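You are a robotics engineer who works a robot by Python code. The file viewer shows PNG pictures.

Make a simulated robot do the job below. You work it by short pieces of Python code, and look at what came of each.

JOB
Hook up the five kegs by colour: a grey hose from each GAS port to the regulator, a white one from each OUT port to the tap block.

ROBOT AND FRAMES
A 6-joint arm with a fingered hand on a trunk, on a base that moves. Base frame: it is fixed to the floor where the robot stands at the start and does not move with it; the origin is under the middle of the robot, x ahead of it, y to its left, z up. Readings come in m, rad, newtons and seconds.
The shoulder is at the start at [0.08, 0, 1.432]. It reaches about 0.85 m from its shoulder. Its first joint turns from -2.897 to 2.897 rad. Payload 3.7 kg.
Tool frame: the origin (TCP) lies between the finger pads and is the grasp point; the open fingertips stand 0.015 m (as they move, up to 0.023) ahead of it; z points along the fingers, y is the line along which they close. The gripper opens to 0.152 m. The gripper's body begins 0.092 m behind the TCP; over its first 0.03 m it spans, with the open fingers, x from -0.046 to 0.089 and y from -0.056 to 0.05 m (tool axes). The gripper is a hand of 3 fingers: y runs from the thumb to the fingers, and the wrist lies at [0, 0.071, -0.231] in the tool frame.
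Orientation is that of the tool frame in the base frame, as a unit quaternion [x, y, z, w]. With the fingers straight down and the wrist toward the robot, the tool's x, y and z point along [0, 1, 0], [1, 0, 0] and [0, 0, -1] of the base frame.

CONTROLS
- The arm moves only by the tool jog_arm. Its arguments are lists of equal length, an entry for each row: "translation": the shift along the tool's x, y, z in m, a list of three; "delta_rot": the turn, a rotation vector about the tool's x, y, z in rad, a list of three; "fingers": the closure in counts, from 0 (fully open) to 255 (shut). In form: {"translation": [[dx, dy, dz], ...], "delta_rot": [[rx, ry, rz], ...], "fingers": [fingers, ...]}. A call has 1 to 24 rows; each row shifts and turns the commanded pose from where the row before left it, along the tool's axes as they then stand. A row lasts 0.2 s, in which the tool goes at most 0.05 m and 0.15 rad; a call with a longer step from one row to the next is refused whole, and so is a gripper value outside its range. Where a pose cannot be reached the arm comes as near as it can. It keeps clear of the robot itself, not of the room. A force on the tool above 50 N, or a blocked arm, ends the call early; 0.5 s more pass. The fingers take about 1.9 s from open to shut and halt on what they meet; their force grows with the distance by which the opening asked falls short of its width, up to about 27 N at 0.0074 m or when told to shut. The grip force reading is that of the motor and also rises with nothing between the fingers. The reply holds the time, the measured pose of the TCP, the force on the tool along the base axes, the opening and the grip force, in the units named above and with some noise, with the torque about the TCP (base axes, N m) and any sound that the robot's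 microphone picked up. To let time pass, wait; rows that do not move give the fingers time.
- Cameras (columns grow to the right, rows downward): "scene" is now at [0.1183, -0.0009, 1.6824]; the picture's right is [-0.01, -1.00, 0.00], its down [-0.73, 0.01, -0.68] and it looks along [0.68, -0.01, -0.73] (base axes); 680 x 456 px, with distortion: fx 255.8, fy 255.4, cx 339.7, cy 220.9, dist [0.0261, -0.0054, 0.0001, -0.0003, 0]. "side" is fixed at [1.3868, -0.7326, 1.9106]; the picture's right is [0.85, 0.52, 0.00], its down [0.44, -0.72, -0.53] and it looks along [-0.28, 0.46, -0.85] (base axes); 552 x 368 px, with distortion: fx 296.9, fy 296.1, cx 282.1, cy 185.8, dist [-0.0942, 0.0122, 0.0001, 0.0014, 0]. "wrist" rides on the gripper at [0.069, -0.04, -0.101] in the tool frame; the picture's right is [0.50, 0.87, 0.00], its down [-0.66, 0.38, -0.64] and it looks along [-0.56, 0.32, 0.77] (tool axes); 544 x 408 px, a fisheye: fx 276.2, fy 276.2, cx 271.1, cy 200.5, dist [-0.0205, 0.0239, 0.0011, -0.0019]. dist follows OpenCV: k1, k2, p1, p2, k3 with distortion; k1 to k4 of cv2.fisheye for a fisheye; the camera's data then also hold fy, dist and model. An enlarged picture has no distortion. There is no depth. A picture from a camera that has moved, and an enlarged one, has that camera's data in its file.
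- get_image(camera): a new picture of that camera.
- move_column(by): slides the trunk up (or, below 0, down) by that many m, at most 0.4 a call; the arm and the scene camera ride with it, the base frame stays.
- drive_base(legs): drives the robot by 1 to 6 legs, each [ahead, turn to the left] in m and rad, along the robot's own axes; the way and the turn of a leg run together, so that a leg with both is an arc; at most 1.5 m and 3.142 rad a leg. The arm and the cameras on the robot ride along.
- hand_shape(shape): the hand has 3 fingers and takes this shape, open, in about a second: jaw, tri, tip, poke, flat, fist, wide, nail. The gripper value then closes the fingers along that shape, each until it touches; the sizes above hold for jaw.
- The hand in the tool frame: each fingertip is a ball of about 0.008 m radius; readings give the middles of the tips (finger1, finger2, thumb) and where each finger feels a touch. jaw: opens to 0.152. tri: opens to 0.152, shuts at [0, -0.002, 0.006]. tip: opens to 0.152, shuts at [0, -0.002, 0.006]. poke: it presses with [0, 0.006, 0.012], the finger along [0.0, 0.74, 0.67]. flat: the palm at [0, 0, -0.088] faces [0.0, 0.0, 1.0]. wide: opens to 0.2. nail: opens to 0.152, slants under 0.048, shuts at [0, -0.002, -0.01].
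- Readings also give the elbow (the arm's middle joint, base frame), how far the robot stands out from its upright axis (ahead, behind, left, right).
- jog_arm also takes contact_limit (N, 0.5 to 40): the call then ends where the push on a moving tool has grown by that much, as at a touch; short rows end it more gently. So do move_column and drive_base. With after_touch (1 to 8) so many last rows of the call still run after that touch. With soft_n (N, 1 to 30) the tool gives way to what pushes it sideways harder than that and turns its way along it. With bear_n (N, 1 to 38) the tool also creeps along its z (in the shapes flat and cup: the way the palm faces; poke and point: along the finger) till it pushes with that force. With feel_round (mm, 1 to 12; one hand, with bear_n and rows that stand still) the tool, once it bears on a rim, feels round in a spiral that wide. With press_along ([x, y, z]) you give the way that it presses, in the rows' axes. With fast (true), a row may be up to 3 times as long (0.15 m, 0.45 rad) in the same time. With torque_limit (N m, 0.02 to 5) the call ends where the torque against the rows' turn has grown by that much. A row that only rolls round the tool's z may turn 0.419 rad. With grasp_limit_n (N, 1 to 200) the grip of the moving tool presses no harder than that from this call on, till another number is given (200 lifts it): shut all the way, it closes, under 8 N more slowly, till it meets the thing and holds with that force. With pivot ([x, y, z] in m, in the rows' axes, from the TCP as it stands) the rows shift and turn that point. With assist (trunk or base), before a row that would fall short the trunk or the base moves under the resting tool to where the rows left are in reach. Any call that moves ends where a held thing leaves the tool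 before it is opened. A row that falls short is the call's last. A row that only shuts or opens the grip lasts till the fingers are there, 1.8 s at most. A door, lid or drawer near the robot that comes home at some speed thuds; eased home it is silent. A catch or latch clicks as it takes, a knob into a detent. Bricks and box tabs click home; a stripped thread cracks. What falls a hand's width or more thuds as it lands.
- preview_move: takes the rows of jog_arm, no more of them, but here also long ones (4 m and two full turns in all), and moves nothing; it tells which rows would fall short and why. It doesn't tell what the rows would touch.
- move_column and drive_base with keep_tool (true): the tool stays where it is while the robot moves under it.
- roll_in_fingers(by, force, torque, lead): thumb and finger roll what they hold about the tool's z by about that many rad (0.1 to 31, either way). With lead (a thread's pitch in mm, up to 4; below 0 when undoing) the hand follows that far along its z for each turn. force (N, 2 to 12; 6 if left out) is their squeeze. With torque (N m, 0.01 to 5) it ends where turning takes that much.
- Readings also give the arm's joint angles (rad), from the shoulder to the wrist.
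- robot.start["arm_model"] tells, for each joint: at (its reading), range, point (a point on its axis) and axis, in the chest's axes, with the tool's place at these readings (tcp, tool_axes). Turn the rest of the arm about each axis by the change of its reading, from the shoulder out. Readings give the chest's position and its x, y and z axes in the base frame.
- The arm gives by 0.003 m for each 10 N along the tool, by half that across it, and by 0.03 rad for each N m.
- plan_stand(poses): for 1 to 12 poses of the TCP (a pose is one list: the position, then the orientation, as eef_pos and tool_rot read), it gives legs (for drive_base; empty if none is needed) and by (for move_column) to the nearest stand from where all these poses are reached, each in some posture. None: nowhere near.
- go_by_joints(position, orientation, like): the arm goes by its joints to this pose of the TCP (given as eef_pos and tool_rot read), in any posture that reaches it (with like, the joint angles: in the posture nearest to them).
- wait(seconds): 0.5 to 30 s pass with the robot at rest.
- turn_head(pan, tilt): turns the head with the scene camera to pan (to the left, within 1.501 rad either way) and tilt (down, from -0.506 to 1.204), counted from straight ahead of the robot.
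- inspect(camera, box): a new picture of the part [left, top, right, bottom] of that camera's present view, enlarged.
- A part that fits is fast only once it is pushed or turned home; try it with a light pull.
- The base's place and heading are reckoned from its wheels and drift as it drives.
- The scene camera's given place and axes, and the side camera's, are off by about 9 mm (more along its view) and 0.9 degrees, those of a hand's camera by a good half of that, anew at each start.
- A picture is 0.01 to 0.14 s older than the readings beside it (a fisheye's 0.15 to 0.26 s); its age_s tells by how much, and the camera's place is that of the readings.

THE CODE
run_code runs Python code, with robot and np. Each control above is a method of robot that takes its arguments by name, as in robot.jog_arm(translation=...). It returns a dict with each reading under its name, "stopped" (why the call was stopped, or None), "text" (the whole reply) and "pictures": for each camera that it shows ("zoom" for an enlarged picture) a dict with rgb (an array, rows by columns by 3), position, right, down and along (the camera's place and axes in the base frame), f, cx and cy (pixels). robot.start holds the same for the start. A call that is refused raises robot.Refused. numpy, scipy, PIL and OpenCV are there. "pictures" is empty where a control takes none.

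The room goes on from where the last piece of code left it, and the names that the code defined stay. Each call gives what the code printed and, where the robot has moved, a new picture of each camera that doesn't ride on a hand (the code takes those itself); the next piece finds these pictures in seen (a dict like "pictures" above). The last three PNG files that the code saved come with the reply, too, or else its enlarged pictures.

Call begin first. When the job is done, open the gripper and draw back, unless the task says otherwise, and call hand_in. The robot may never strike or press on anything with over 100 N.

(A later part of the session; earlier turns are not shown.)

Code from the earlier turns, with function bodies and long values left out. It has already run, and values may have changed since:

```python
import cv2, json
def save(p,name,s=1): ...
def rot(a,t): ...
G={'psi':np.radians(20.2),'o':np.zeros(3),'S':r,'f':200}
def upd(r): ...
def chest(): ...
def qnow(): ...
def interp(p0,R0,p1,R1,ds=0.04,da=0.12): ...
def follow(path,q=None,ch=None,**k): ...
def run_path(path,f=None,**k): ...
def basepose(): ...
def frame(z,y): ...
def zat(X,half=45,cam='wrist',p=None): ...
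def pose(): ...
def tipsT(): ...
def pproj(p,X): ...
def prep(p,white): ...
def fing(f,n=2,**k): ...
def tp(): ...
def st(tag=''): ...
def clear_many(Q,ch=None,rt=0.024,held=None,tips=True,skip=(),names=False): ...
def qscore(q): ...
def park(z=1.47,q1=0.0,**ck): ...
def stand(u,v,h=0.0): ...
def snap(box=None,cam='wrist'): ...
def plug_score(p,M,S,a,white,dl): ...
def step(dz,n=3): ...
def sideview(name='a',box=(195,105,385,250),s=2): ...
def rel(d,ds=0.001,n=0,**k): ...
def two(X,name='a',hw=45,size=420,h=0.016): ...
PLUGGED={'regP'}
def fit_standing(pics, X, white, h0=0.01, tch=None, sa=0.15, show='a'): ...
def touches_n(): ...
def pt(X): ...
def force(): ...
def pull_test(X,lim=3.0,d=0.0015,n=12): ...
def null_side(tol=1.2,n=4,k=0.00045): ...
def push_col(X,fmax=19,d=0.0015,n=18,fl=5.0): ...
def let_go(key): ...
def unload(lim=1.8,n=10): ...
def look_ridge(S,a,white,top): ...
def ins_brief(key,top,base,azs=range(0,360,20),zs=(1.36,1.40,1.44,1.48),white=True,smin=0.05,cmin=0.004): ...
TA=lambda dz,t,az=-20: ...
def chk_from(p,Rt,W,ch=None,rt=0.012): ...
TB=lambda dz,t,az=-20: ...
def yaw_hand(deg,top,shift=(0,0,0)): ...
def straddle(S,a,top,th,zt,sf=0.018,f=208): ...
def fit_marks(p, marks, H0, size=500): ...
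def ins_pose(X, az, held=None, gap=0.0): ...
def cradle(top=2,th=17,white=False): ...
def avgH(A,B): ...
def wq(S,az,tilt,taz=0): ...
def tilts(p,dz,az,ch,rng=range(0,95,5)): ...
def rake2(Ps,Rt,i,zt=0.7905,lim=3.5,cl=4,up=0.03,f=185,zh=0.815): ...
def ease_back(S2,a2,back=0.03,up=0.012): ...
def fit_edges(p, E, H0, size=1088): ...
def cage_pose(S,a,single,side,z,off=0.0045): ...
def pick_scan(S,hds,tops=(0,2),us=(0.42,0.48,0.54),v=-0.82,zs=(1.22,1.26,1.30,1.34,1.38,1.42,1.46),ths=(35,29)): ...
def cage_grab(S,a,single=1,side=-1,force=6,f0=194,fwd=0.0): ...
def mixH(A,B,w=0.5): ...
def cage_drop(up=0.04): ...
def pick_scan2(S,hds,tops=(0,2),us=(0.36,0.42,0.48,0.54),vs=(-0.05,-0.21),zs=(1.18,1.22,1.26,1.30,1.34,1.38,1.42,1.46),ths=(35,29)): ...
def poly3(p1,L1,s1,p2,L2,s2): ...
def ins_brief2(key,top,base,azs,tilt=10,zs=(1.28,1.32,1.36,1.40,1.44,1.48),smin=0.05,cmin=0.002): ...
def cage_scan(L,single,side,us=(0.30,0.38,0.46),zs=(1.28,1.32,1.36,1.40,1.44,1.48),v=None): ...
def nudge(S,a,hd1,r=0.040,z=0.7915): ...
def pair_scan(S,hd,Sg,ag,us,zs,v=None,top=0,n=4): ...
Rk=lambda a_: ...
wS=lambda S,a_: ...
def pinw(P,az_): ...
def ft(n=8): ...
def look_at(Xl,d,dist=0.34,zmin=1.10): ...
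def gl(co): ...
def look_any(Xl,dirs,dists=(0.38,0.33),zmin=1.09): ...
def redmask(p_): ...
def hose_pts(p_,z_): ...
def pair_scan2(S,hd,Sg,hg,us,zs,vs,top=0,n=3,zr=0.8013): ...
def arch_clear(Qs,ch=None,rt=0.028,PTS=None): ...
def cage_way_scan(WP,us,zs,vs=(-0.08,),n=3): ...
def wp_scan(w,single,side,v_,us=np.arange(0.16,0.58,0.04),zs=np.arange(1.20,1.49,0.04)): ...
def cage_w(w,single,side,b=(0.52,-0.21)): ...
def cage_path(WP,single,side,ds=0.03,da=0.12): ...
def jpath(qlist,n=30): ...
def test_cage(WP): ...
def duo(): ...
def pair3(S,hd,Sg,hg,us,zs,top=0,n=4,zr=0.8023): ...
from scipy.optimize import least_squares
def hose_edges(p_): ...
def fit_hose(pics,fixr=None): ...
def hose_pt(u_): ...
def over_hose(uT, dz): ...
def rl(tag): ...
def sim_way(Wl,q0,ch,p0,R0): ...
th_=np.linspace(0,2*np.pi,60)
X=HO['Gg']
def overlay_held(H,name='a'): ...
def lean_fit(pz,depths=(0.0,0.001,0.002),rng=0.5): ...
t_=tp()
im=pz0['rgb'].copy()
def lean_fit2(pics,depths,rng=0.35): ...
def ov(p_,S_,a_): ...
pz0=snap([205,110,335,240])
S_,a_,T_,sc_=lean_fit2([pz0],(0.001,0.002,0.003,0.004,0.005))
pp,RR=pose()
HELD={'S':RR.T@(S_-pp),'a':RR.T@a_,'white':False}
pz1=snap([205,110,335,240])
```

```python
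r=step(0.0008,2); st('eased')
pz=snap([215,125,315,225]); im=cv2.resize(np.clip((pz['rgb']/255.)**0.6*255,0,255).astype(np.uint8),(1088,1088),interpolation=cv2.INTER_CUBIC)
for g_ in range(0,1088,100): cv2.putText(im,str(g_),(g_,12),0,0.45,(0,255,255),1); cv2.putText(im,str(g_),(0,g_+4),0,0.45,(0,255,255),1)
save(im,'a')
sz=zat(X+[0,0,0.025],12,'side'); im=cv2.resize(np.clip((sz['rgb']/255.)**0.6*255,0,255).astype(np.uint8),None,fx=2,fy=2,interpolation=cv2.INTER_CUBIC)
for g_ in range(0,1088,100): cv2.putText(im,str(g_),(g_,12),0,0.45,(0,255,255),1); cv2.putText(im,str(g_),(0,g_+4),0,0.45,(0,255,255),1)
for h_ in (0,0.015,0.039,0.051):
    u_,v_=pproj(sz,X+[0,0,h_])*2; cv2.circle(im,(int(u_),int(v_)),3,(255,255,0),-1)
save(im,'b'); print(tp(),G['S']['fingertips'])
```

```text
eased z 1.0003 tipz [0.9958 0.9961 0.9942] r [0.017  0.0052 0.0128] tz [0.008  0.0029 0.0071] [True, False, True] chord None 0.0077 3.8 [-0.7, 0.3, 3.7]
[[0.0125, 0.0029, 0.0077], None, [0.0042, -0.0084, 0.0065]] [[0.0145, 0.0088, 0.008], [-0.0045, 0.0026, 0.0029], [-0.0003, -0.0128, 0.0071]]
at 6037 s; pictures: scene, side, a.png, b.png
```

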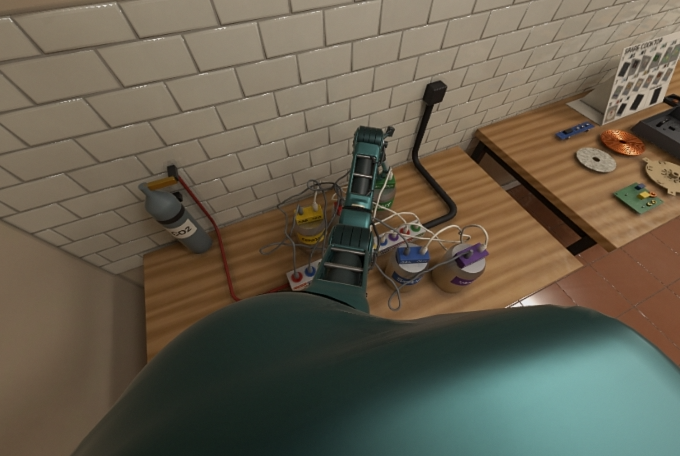

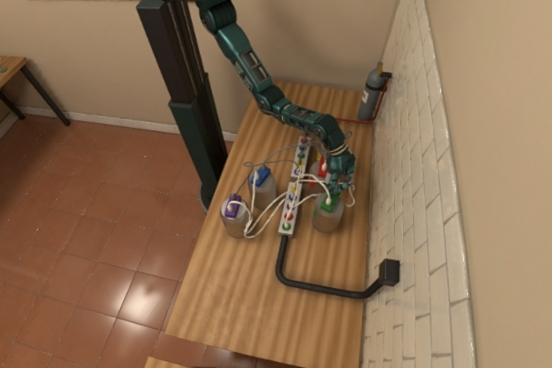

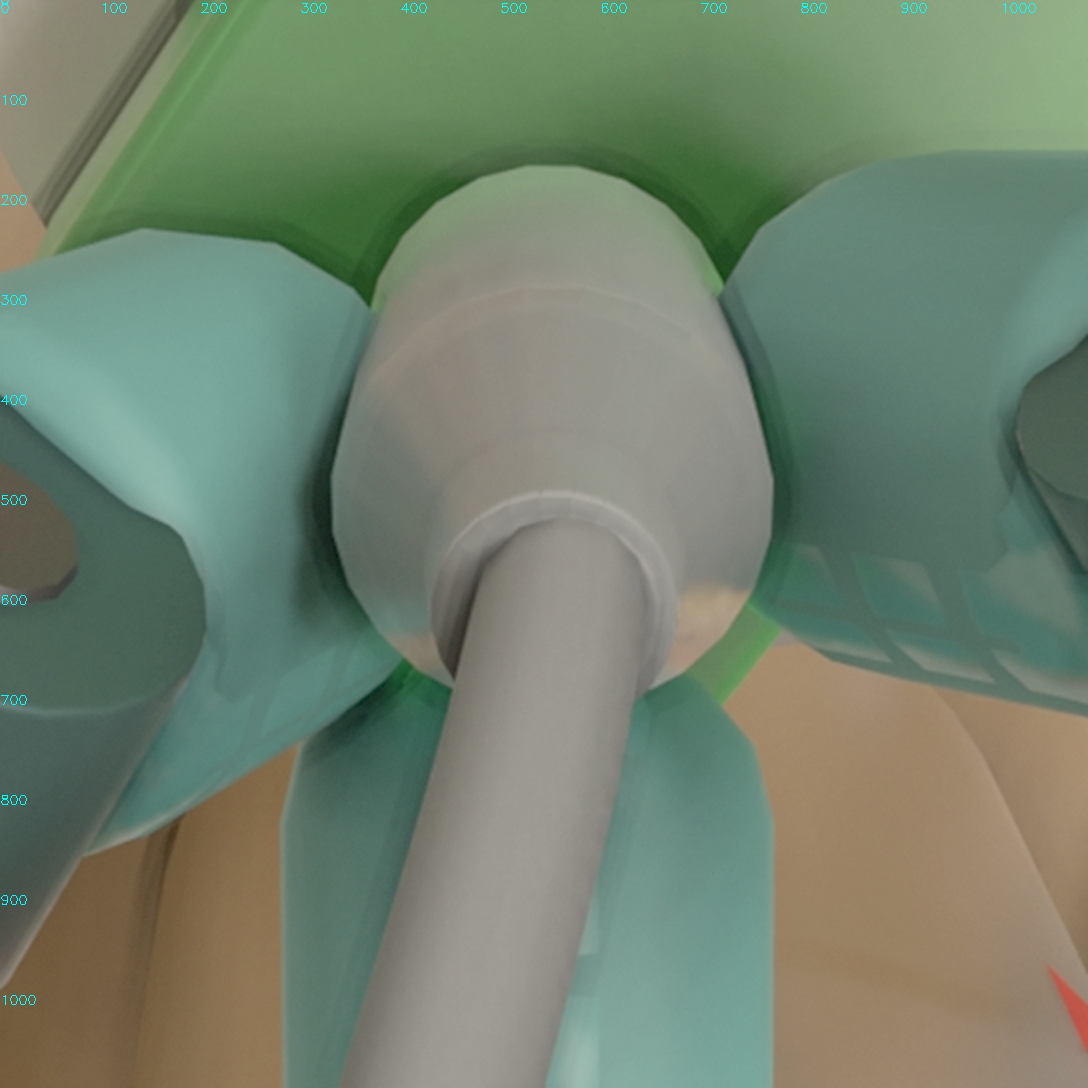

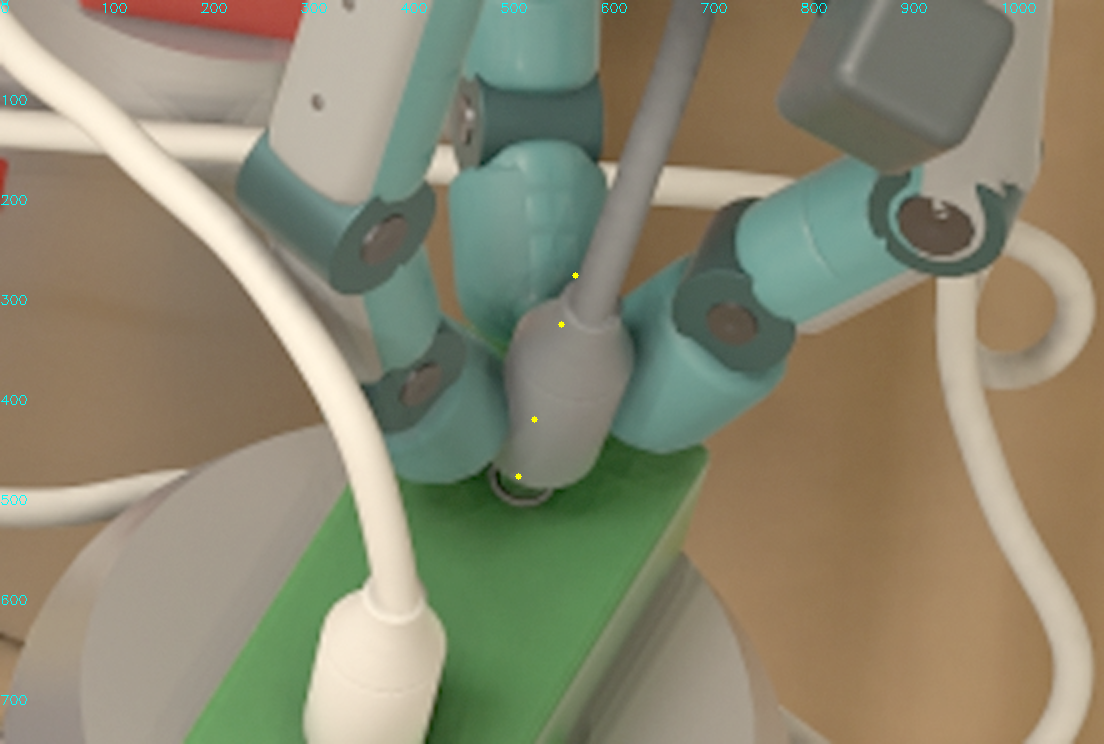

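```python
def fit_w(E1,p1_,k1,E2,p2_,k2,ring=None,prior=0.0015):
    th=np.linspace(0,2*np.pi,90); off=np.zeros(2) if ring is None else np.array(ring)-np.array(pproj(p2_,X))*k2
    def un(x): a=np.array([-x[3],-x[4],-1.]); a/=np.linalg.norm(a); return X+x[:3]*0.001-a*0.0151,a
    def res(x):
        S,a=un(x); Fr=frame(a,[1.,0,0]); r=[]
        for E,p_,k,o,sg in ((E1,p1_,k1,np.zeros(2),5),(E2,p2_,k2,off,2.5)):
            for t,rad,ty,by,lx,rx in E:
                Pq=S+a*t+rad*(np.outer(np.cos(th),Fr[:,0])+np.outer(np.sin(th),Fr[:,1])); uv=np.array([pproj(p_,w) for w in Pq])*k+o
                for val,m in ((ty,uv[:,1].min()),(by,uv[:,1].max()),(lx,uv[:,0].min()),(rx,uv[:,0].max())):
                    if val is not None: r.append((m-val)/sg)
        return np.concatenate([r,x[:2]*0.001/prior,[(x[2]+1.5)/2.5]])
    s_=least_squares(res,np.array([0,0,-1,0,0.]),x_scale=[1,1,1,.03,.03]); print('pin tip',s_.x[:3].round(2),'lean',np.degrees(s_.x[3:]).round(1),s_.fun.round(1)); return un(s_.x)
E1=[(0,0.0078,165,None,None,None),(-0.0242,0.0078,287,None,333,774),(-0.036,0.0039,490,None,431,678)]
E2=[(0,0.0078,None,488,None,None),(-0.0242,0.0078,None,400,504,635),(-0.036,0.0039,None,333,562,622)]
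S_,a_=fit_w(E1,pz,2,E2,sz,2,(522,476)); fit_w(E1,pz,2,[],sz,2,None,0.0005); fit_w([],pz,2,E2,sz,2,(522,476),0.0005)
print(ft(4))
```

```text
pin tip [-0.94  0.39 -4.44] lean [ 3.5 -1.6] [-0.1 -0.6 -0.  -0.2 -0.5 -0.2 -0.4 -0.4 -0.3  2.9 -2.2 -1.6 -1.1 -1.2
 -0.6  0.3 -1.2]
pin tip [-0.34  0.24 -3.4 ] lean [ 2.8 -1.7] [-0.2 -0.3 -0.8 -0.   0.3  0.1  0.5 -0.7  0.5 -0.8]
pin tip [-0.27 -0.11 -2.93] lean [ 2.7 -2.6] [-0.4  0.6  3.6 -1.3 -0.4 -0.9 -0.9 -0.5 -0.2 -0.6]
(array([-0.3175,  1.11  ,  3.45  ]), array([-0.035 , -0.0325,  0.005 ]), array([0.0075    , 0.00960143, 0.01145644]))
at 6039 s; pictures: scene, side
```

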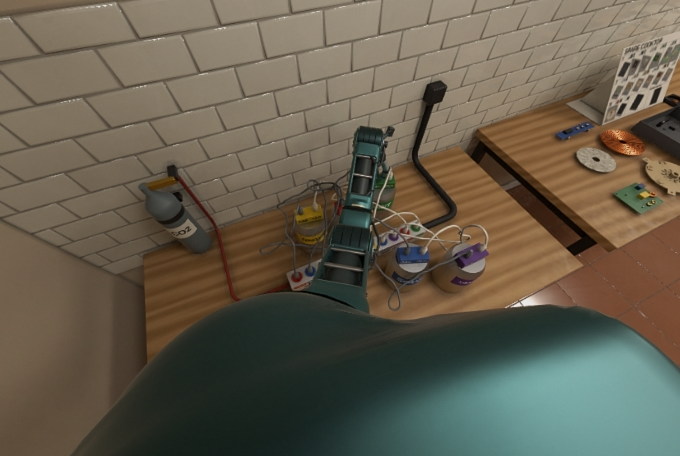

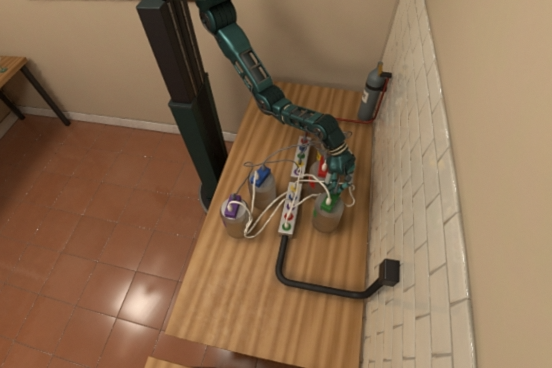

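```python
pp,RR=pose(); a_=np.array([-0.05,0.032,-1]); a_/=np.linalg.norm(a_); S_=X+[0,0,-0.0034]-a_*0.0151
HELD={'S':RR.T@(S_-pp),'a':RR.T@a_,'white':False}
ax=np.cross(a_,[0,0,-1.]); an=np.arcsin(np.linalg.norm(ax)); ax/=np.linalg.norm(ax); Rc=rot(ax,an); pv=X-[0,0,0.002]
run_path([(pv+Rc@(pp-pv),Rc@RR)]*2); fing(255,1,grasp_limit_n=6); st('6N'); print(pt(X))
log=[]
for i in range(8):
    r=upd(robot.move_column(by=-0.0015)); F,_=force(); log.append((float(pt(X)[2]),F.round(1).tolist()))
    if F[2]>6 or np.hypot(F[0],F[1])>2.5 or pt(X)[2]<-9.3 or touches_n()<2: break
print(log); st('in')
pz=snap([215,125,315,225]); sz=zat(X+[0,0,0.025],12,'side'); save(pz,'a',2); save(np.clip((sz['rgb']/255.)**0.6*255,0,255).astype(np.uint8),'b',2)
```

```text
6N z 0.9994 tipz [0.9947 0.9972 0.9948] r [0.017  0.003  0.0129] tz [0.008  0.0013 0.0064] [True, False, True] chord None 0.008 6.2 [-0.5, 1.0, 2.9]
[ 1.   0.3 -3.8]
[(-3.9, [0.0, 1.0, 4.9]), (-6.7, [-0.4, 1.1, 3.2]), (-7.2, [0.2, 1.5, 2.9]), (-7.7, [-0.0, 1.3, 4.7]), (-8.7, [-0.4, 1.0, 4.7]), (-8.7, [-0.2, 2.1, 6.5])]
in z 0.9944 tipz [0.9896 0.9922 0.9899] r [0.016  0.003  0.0129] tz [0.008  0.0013 0.0064] [True, False, True] chord None 0.0081 6.6 [-1.1, 2.5, 7.4]
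at 6047 s; pictures: scene, side, a.png, b.png
```

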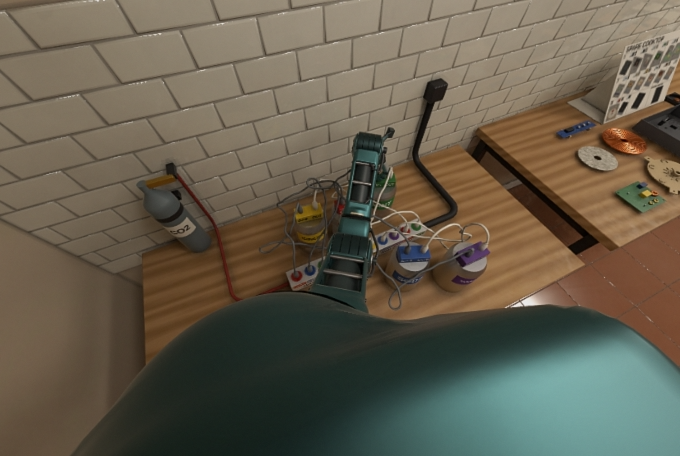

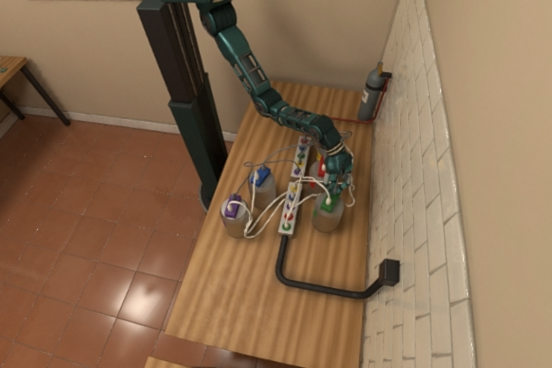

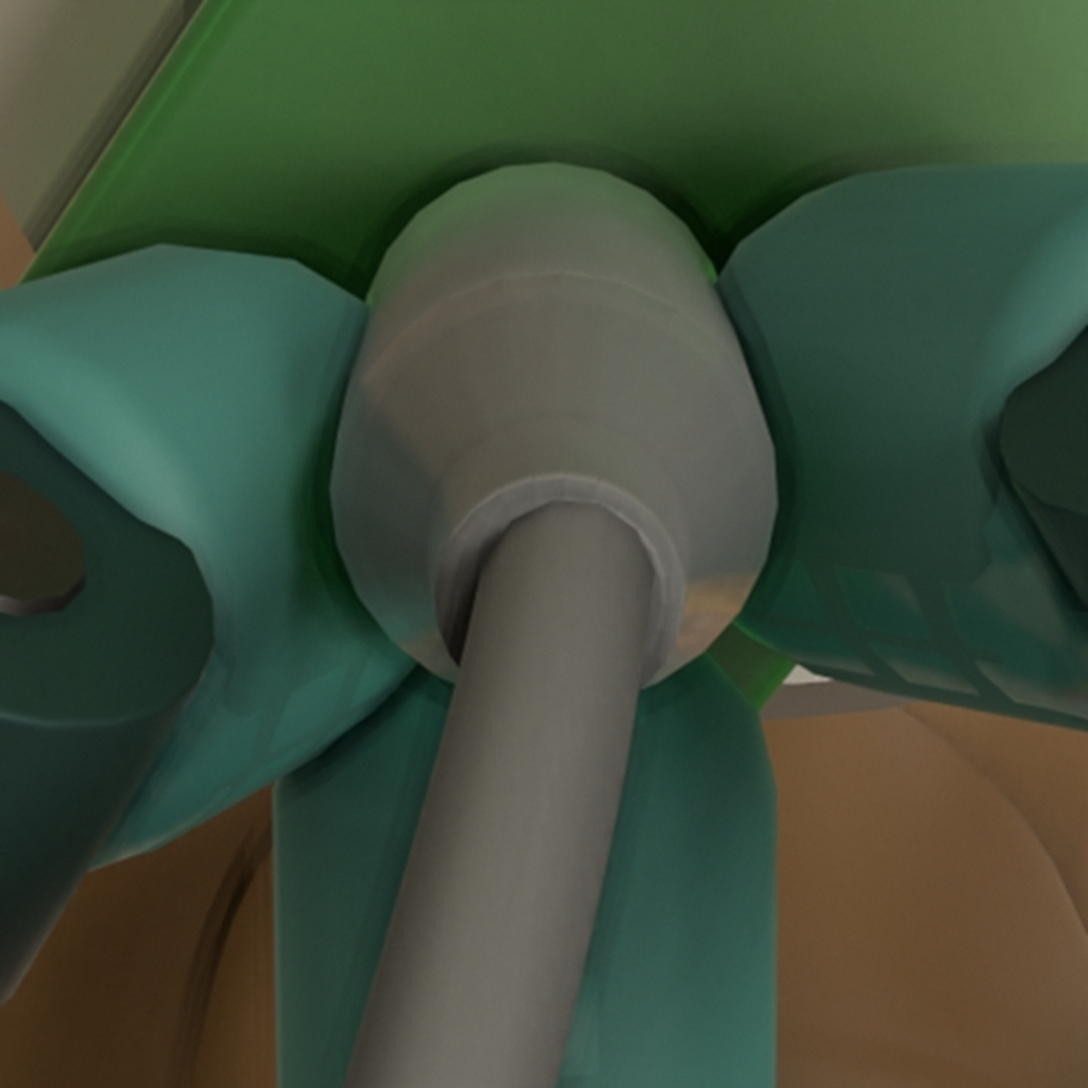

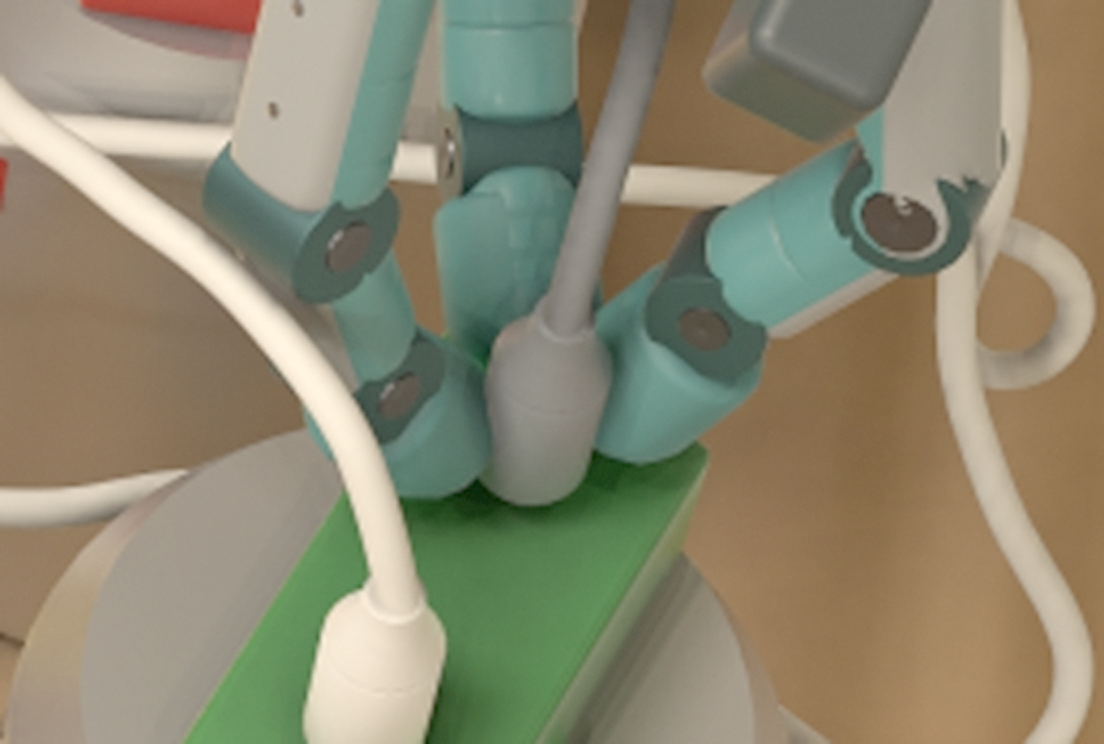

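```python
unload(1.5,8); F,s=null_side(0.8); print(pt(X),F)
Hc={'S':np.array([0,0,0.0215]),'a':np.array([0,0,1.]),'white':False}
for azf in (225,230):
    p1,R1=ins_pose(X,np.radians(azf),Hc,gap=-0.009); path=interp(*pose(),p1,R1,0.002,0.04); qs,wv=follow(path,tips=False,rt=0.021); print(azf,len(path),wv,None if qs is None else (qs[-1].round(2),qscore(qs[-1])))
    if qs is not None: print(clear_many(qs[-1][None],(chest()[0]-[0,0,0.007],chest()[1]),rt=0.016,tips=False,names=True))
print(chest()[0],qnow().round(2))
```

```text
unload [6.4, 5.1, 2.6, 1.4]
[ 0.1  2.7 -9.7] [0.55 0.1  2.69]
225 10 (0.0188, 'plugGo', 'f1m', 9) (array([ 0.75,  0.95,  0.81,  0.33, -1.15,  2.62]), np.float64(0.25470735701019115))
(0.0125, 'plugGo', 'f1m', 0)
230 10 (0.0169, 'plugGo', 'f1m', 9) (array([ 0.76,  0.97,  0.78,  0.39, -1.16,  2.51]), np.float64(0.2290317298904488))
(0.0103, 'plugGo', 'f1m', 0)
[ 0.56650658 -0.19995465  1.3868    ] [ 0.64  0.69  1.25  0.07 -1.08  2.68]
at 6055 s; pictures: scene, side
```

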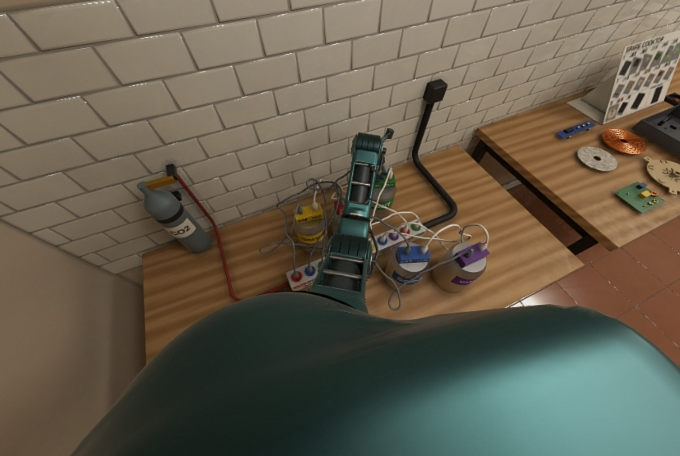

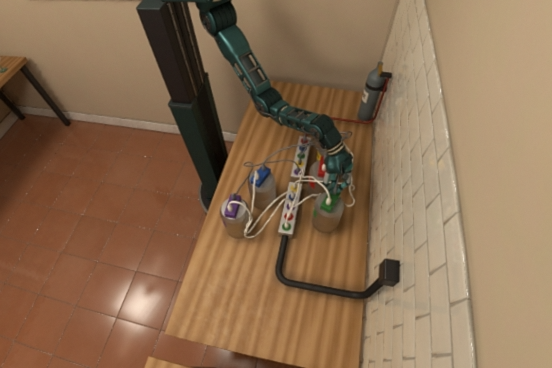

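```python
az=225
fing(208,2); st('open')
p1,R1=ins_pose(X,np.radians(az),Hc,gap=-0.009); path=interp(*pose(),p1,R1,0.002,0.04)
run_path(path+[(p1,R1)]*2,contact_limit=3); st('moved')
pics=[snap([185,105,345,265]),zat(X+[0,0,0.02],23,'side')]; Ss,as_=fit_standing(pics,X,False,h0=0.006,sa=0.05,show='b')
Cc=Ss-0.0155*as_; print('plug at tip level - tips middle',((Cc-tipsT().mean(0))*1000).round(1), ((Ss-X)*1000).round(1)); save(pics[0],'a')
```

```text
open z 0.9938 tipz [0.9915 0.9821 0.9911] r [0.022  0.0215 0.0231] tz [0.0066 0.0055 0.0056] [False, False, False] chord None 0.0294 0.0 [-0.5, 0.4, 0.6]
moved z 1.0026 tipz [0.9967 0.9971 0.9966] r [0.0222 0.0215 0.0217] tz [0.0059 0.0055 0.0062] [False, False, False] chord None 0.0281 0.1 [-0.5, -0.3, 0.0]
standing: lean [1.4 1.9] shoulder height mm 6.0 score 0.501
plug at tip level - tips middle [ 0.5  1.  -0.4] [0.2 0.7 6. ]
at 6059 s; pictures: scene, side, b.png, a.png
```

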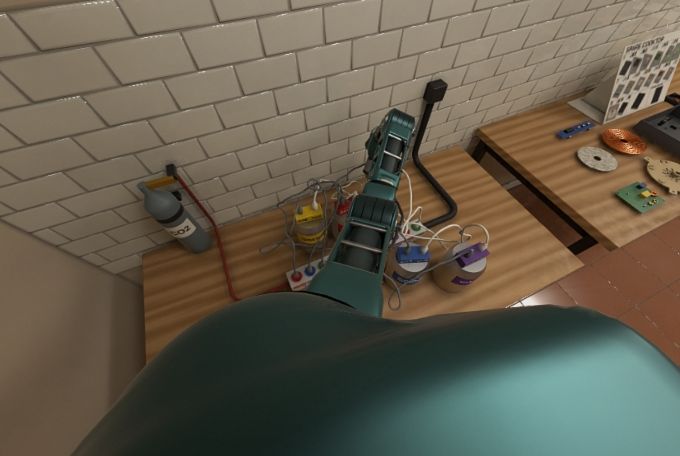

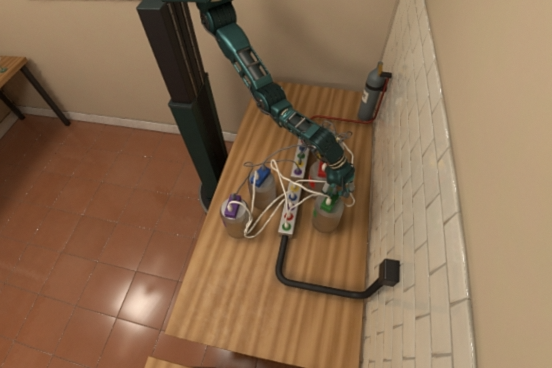

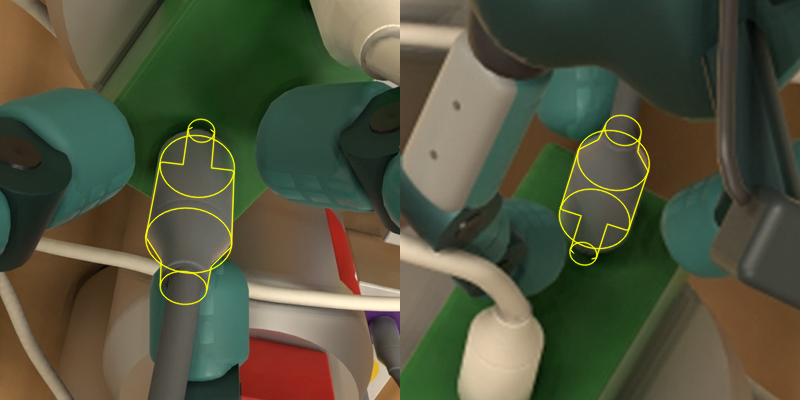

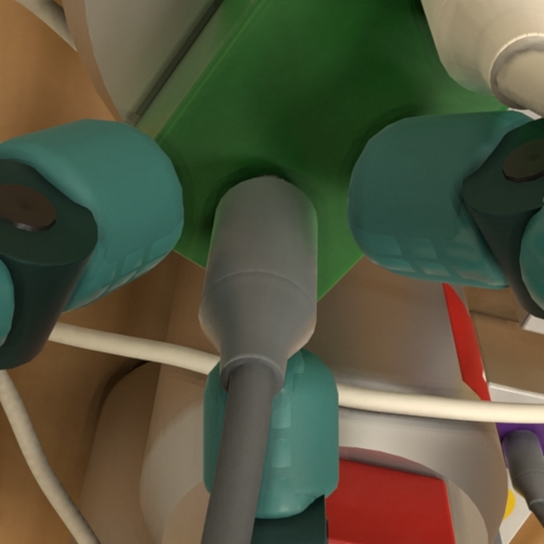

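```python
rel([0.0006,0.0006,0],n=1)
fing(255,4,grasp_limit_n=7); st('7N'); F,s=null_side(1.0); print(F); fing(255,3,grasp_limit_n=200); st('shut')
pp,RR=pose(); HELD={'S':RR.T@(X+[0,0,0.006]-pp),'a':RR.T@np.array([0,0,-1.]),'white':False}; print(pt(X))
sn=False
if touches_n()==3:
    sn=push_col(X,fmax=17,fl=3.5); print(sn,pt(X)); st()
    if sn: pull_test(X,lim=1.5)
save(snap([185,105,345,265]),'a'); save(np.clip((zat(X+[0,0,0.015],16,'side')['rgb']/255.)**0.7*255,0,255).astype(np.uint8),'b')
```

```text
7N z 1.0026 tipz [0.9952 0.9955 0.9974] r [0.0124 0.0137 0.0132] tz [0.0073 0.007  0.0053] [True, True, True] chord 15.2 0.0096 4.7 [-1.0, 1.2, 0.1]
[0.77 0.62 0.35]
shut z 1.0022 tipz [0.9956 0.9945 0.9968] r [0.013  0.0131 0.0133] tz [0.0065 0.0076 0.0055] [True, True, True] chord 12.1 0.009 19.5 [0.7, 1.1, -0.3]
[ 0.   0.  -9.1]
['heard: snap']
[(-8.8, 1.5, 1.0), (-9.3, 3.1, 0.6), (-9.8, 5.3, 1.1), (-10.5, 7.5, 1.0), (-10.6, 8.6, 1.5), (-10.6, 10.4, 1.7), (-11.1, 11.4, 1.7), (-11.7, 13.1, 0.9), (-14.0, 9.9, 0.4, 'SNAP'), (-14.5, 11.8, 0.4)]
True [ -0.5  -0.4 -14.5]
 z 0.9967 tipz [0.9907 0.9902 0.9914] r [0.0114 0.0123 0.0133] tz [0.0059 0.0063 0.0055] [True, True, True] chord 12.4 0.0097 27.1 [-0.1, -0.6, 11.7]
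pull [(-14.9, 10.3), (-14.8, 7.6), (-14.8, 6.1), (-14.8, 4.9), (-15.3, 2.0), (-15.3, 0.8), (-15.0, 0.1), (-15.1, 0.2), (-14.4, -0.1), (-14.2, -2.0)]
at 6088 s; pictures: scene, side, a.png, b.png
```

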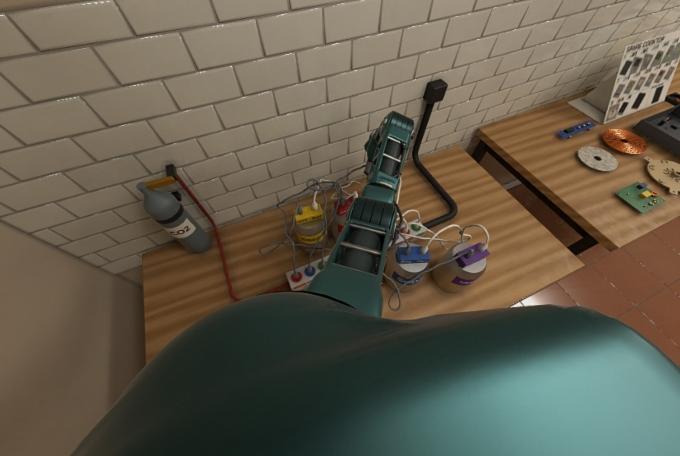

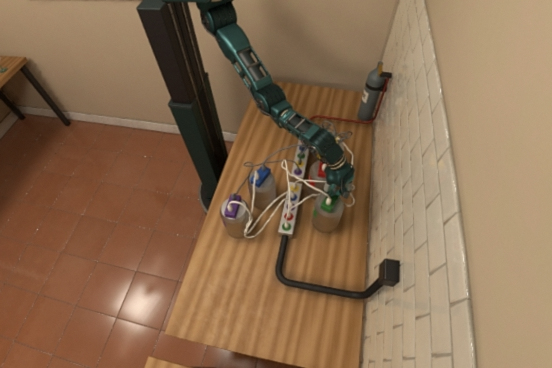

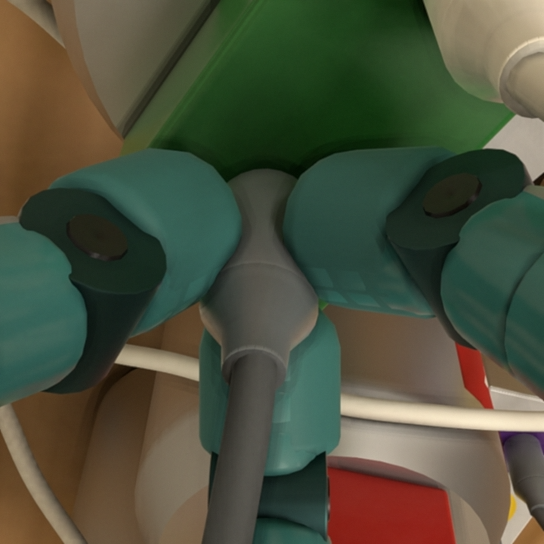

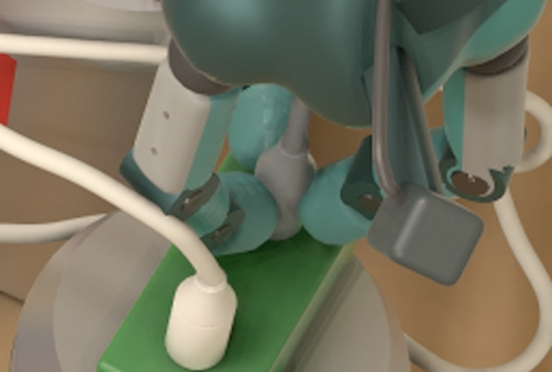

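```python
let_go('Gg'); print(len(PLUGGED))
fing(185); r=upd(robot.move_column(by=0.05,contact_limit=2.5)); st('up'); print(r['stopped'])
save(snap(),'a',2); sideview('b',(250,90,400,240),2)
```

```text
214 z 1.005 tipz [0.999  0.9989 0.9993] r [0.0214 0.0206 0.0212] tz [0.0059 0.0061 0.0059] [False, False, False] chord None 0.0254 0.2 [0.4, 0.6, 0.4]
off z 1.0416 tipz [1.0357 1.0343 1.0356] r [0.0249 0.0241 0.0238] tz [0.0058 0.0072 0.0062] [False, False, False] chord None 0.0321 0.1 [-0.1, -0.2, 0.2]
20
up z 1.0915 tipz [1.0855 1.0854 1.0849] r [0.0282 0.0287 0.0296] tz [0.0058 0.006  0.0068] [False, False, False] chord None 0.0421 0.1 [0.1, -0.1, -0.5]
None
at 6099 s; pictures: scene, side, a.png, b.png
```

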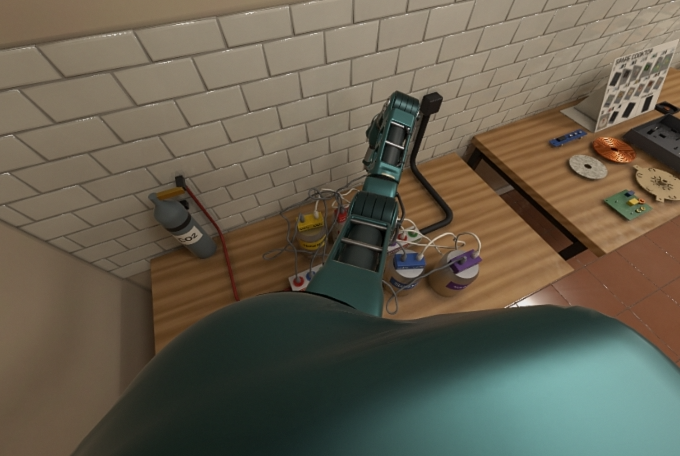

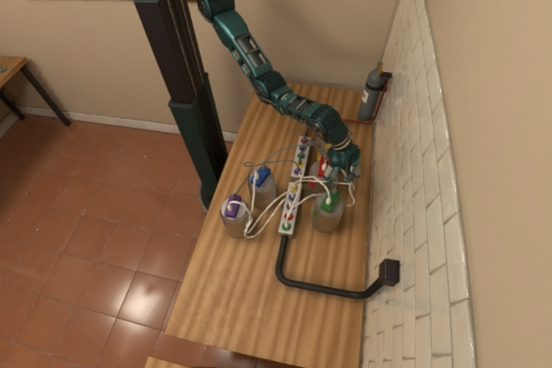

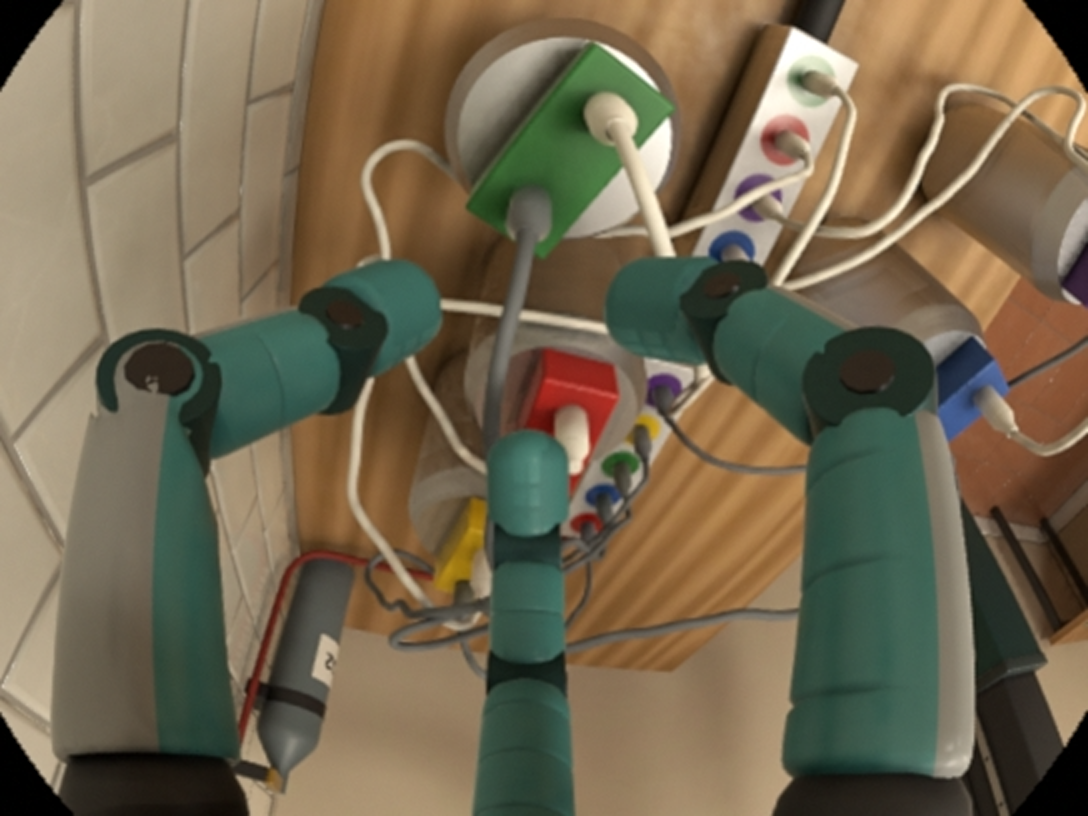

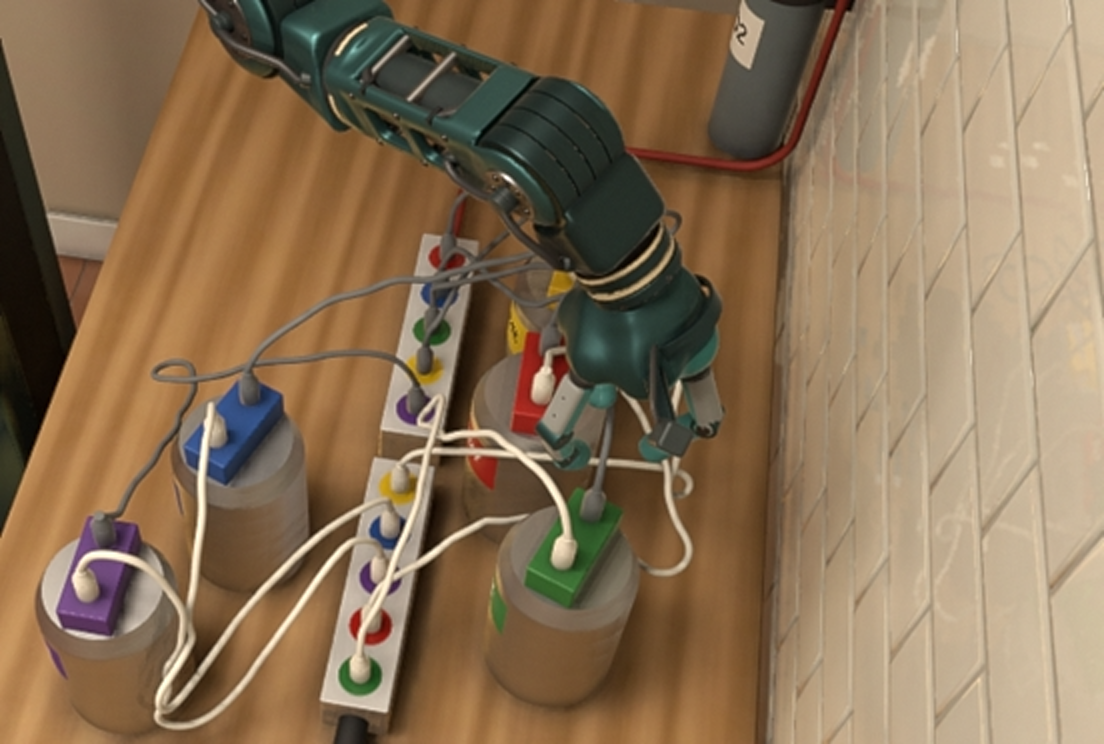

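```python
r=upd(robot.move_column(by=1.48-chest()[0][2],contact_limit=2.5)); print(r['stopped'])
r=rel([-0.005,0,0.08],0.008,contact_limit=2.5); st('up')
save(snap(),'a',2)
sideview('b',(215,95,385,245),2)
```

```text
None
up z 1.2176 tipz [1.2117 1.2115 1.2111] r [0.0282 0.0287 0.0296] tz [0.0058 0.006  0.0068] [False, False, False] chord None 0.0421 0.1 [-0.1, -0.2, -0.4]
at 6106 s; pictures: scene, side, a.png, b.png
```

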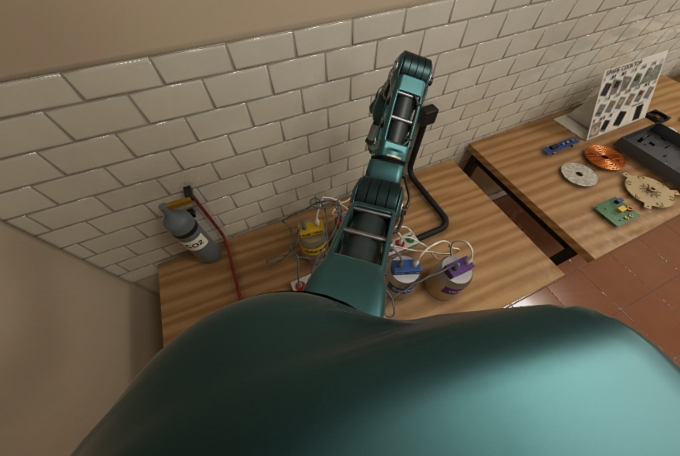

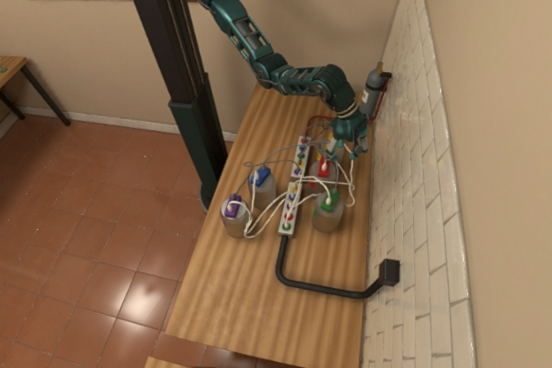

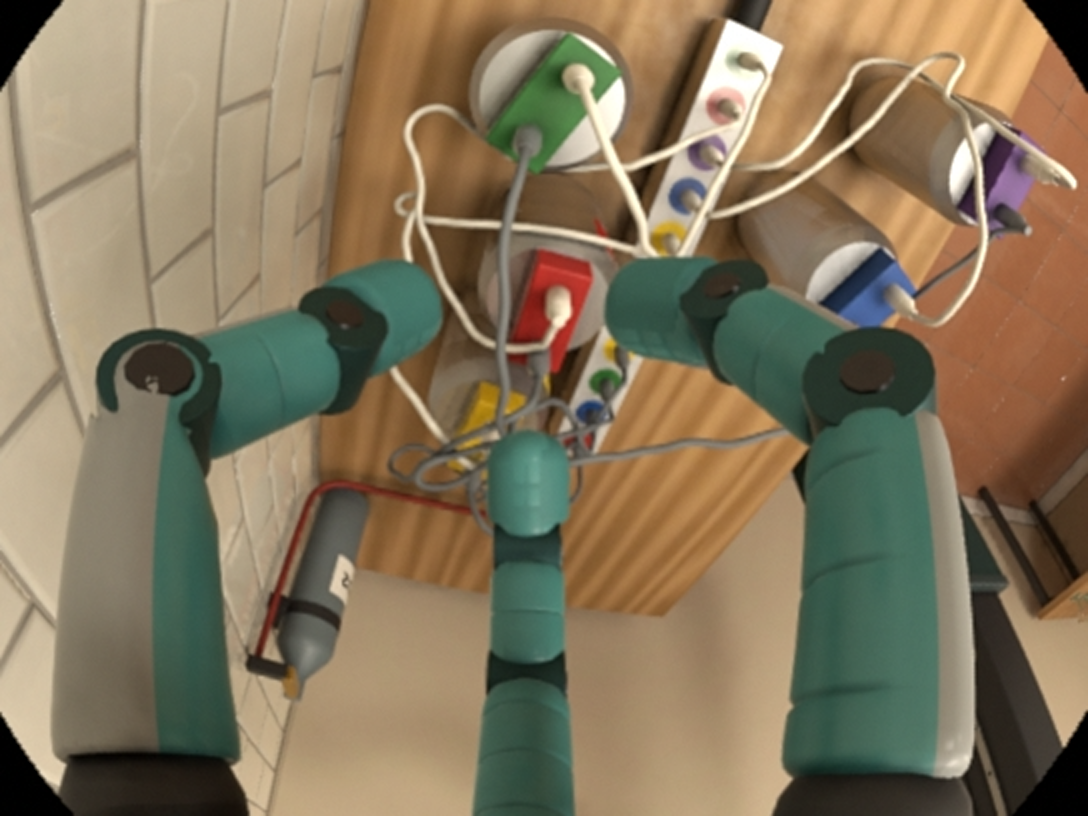

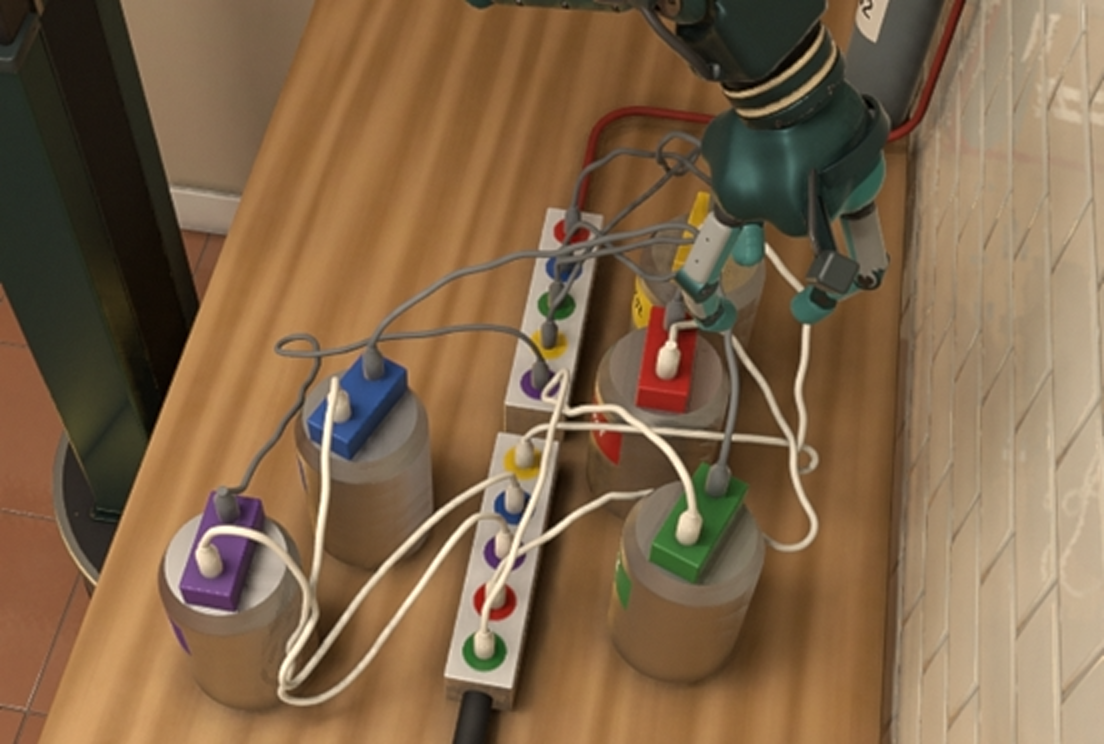

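```python
ARCH=np.array([[0.765,-0.49,1.01],[0.82,-0.44,1.08],[0.95,-0.39,1.12],[1.10,-0.33,1.12],[1.13,-0.45,1.10],[1.127,-0.6,1.05]])
ARCHP=np.concatenate([np.linspace(ARCH[i],ARCH[i+1],8) for i in range(len(ARCH)-1)])
fing(200)
park(1.48,q1=0.5,run=False); ac=arch_clear(G['Q'],rt=0.024); print(ac,arch_clear([qnow()]))
if ac[0]>0.015:
    park(1.48,q1=0.5); stand(0.25,basepose()[1]); print(pose()[0])
    sideview('b',(215,95,385,245),2)
```

```text
(0.093, 'elbow', 213) (0.136, 'f2tip', 0)
base [ 0.243 -0.202  0.007]
[ 0.76841294 -0.44209465  1.29603822]
at 6116 s; pictures: scene, side, b.png
```

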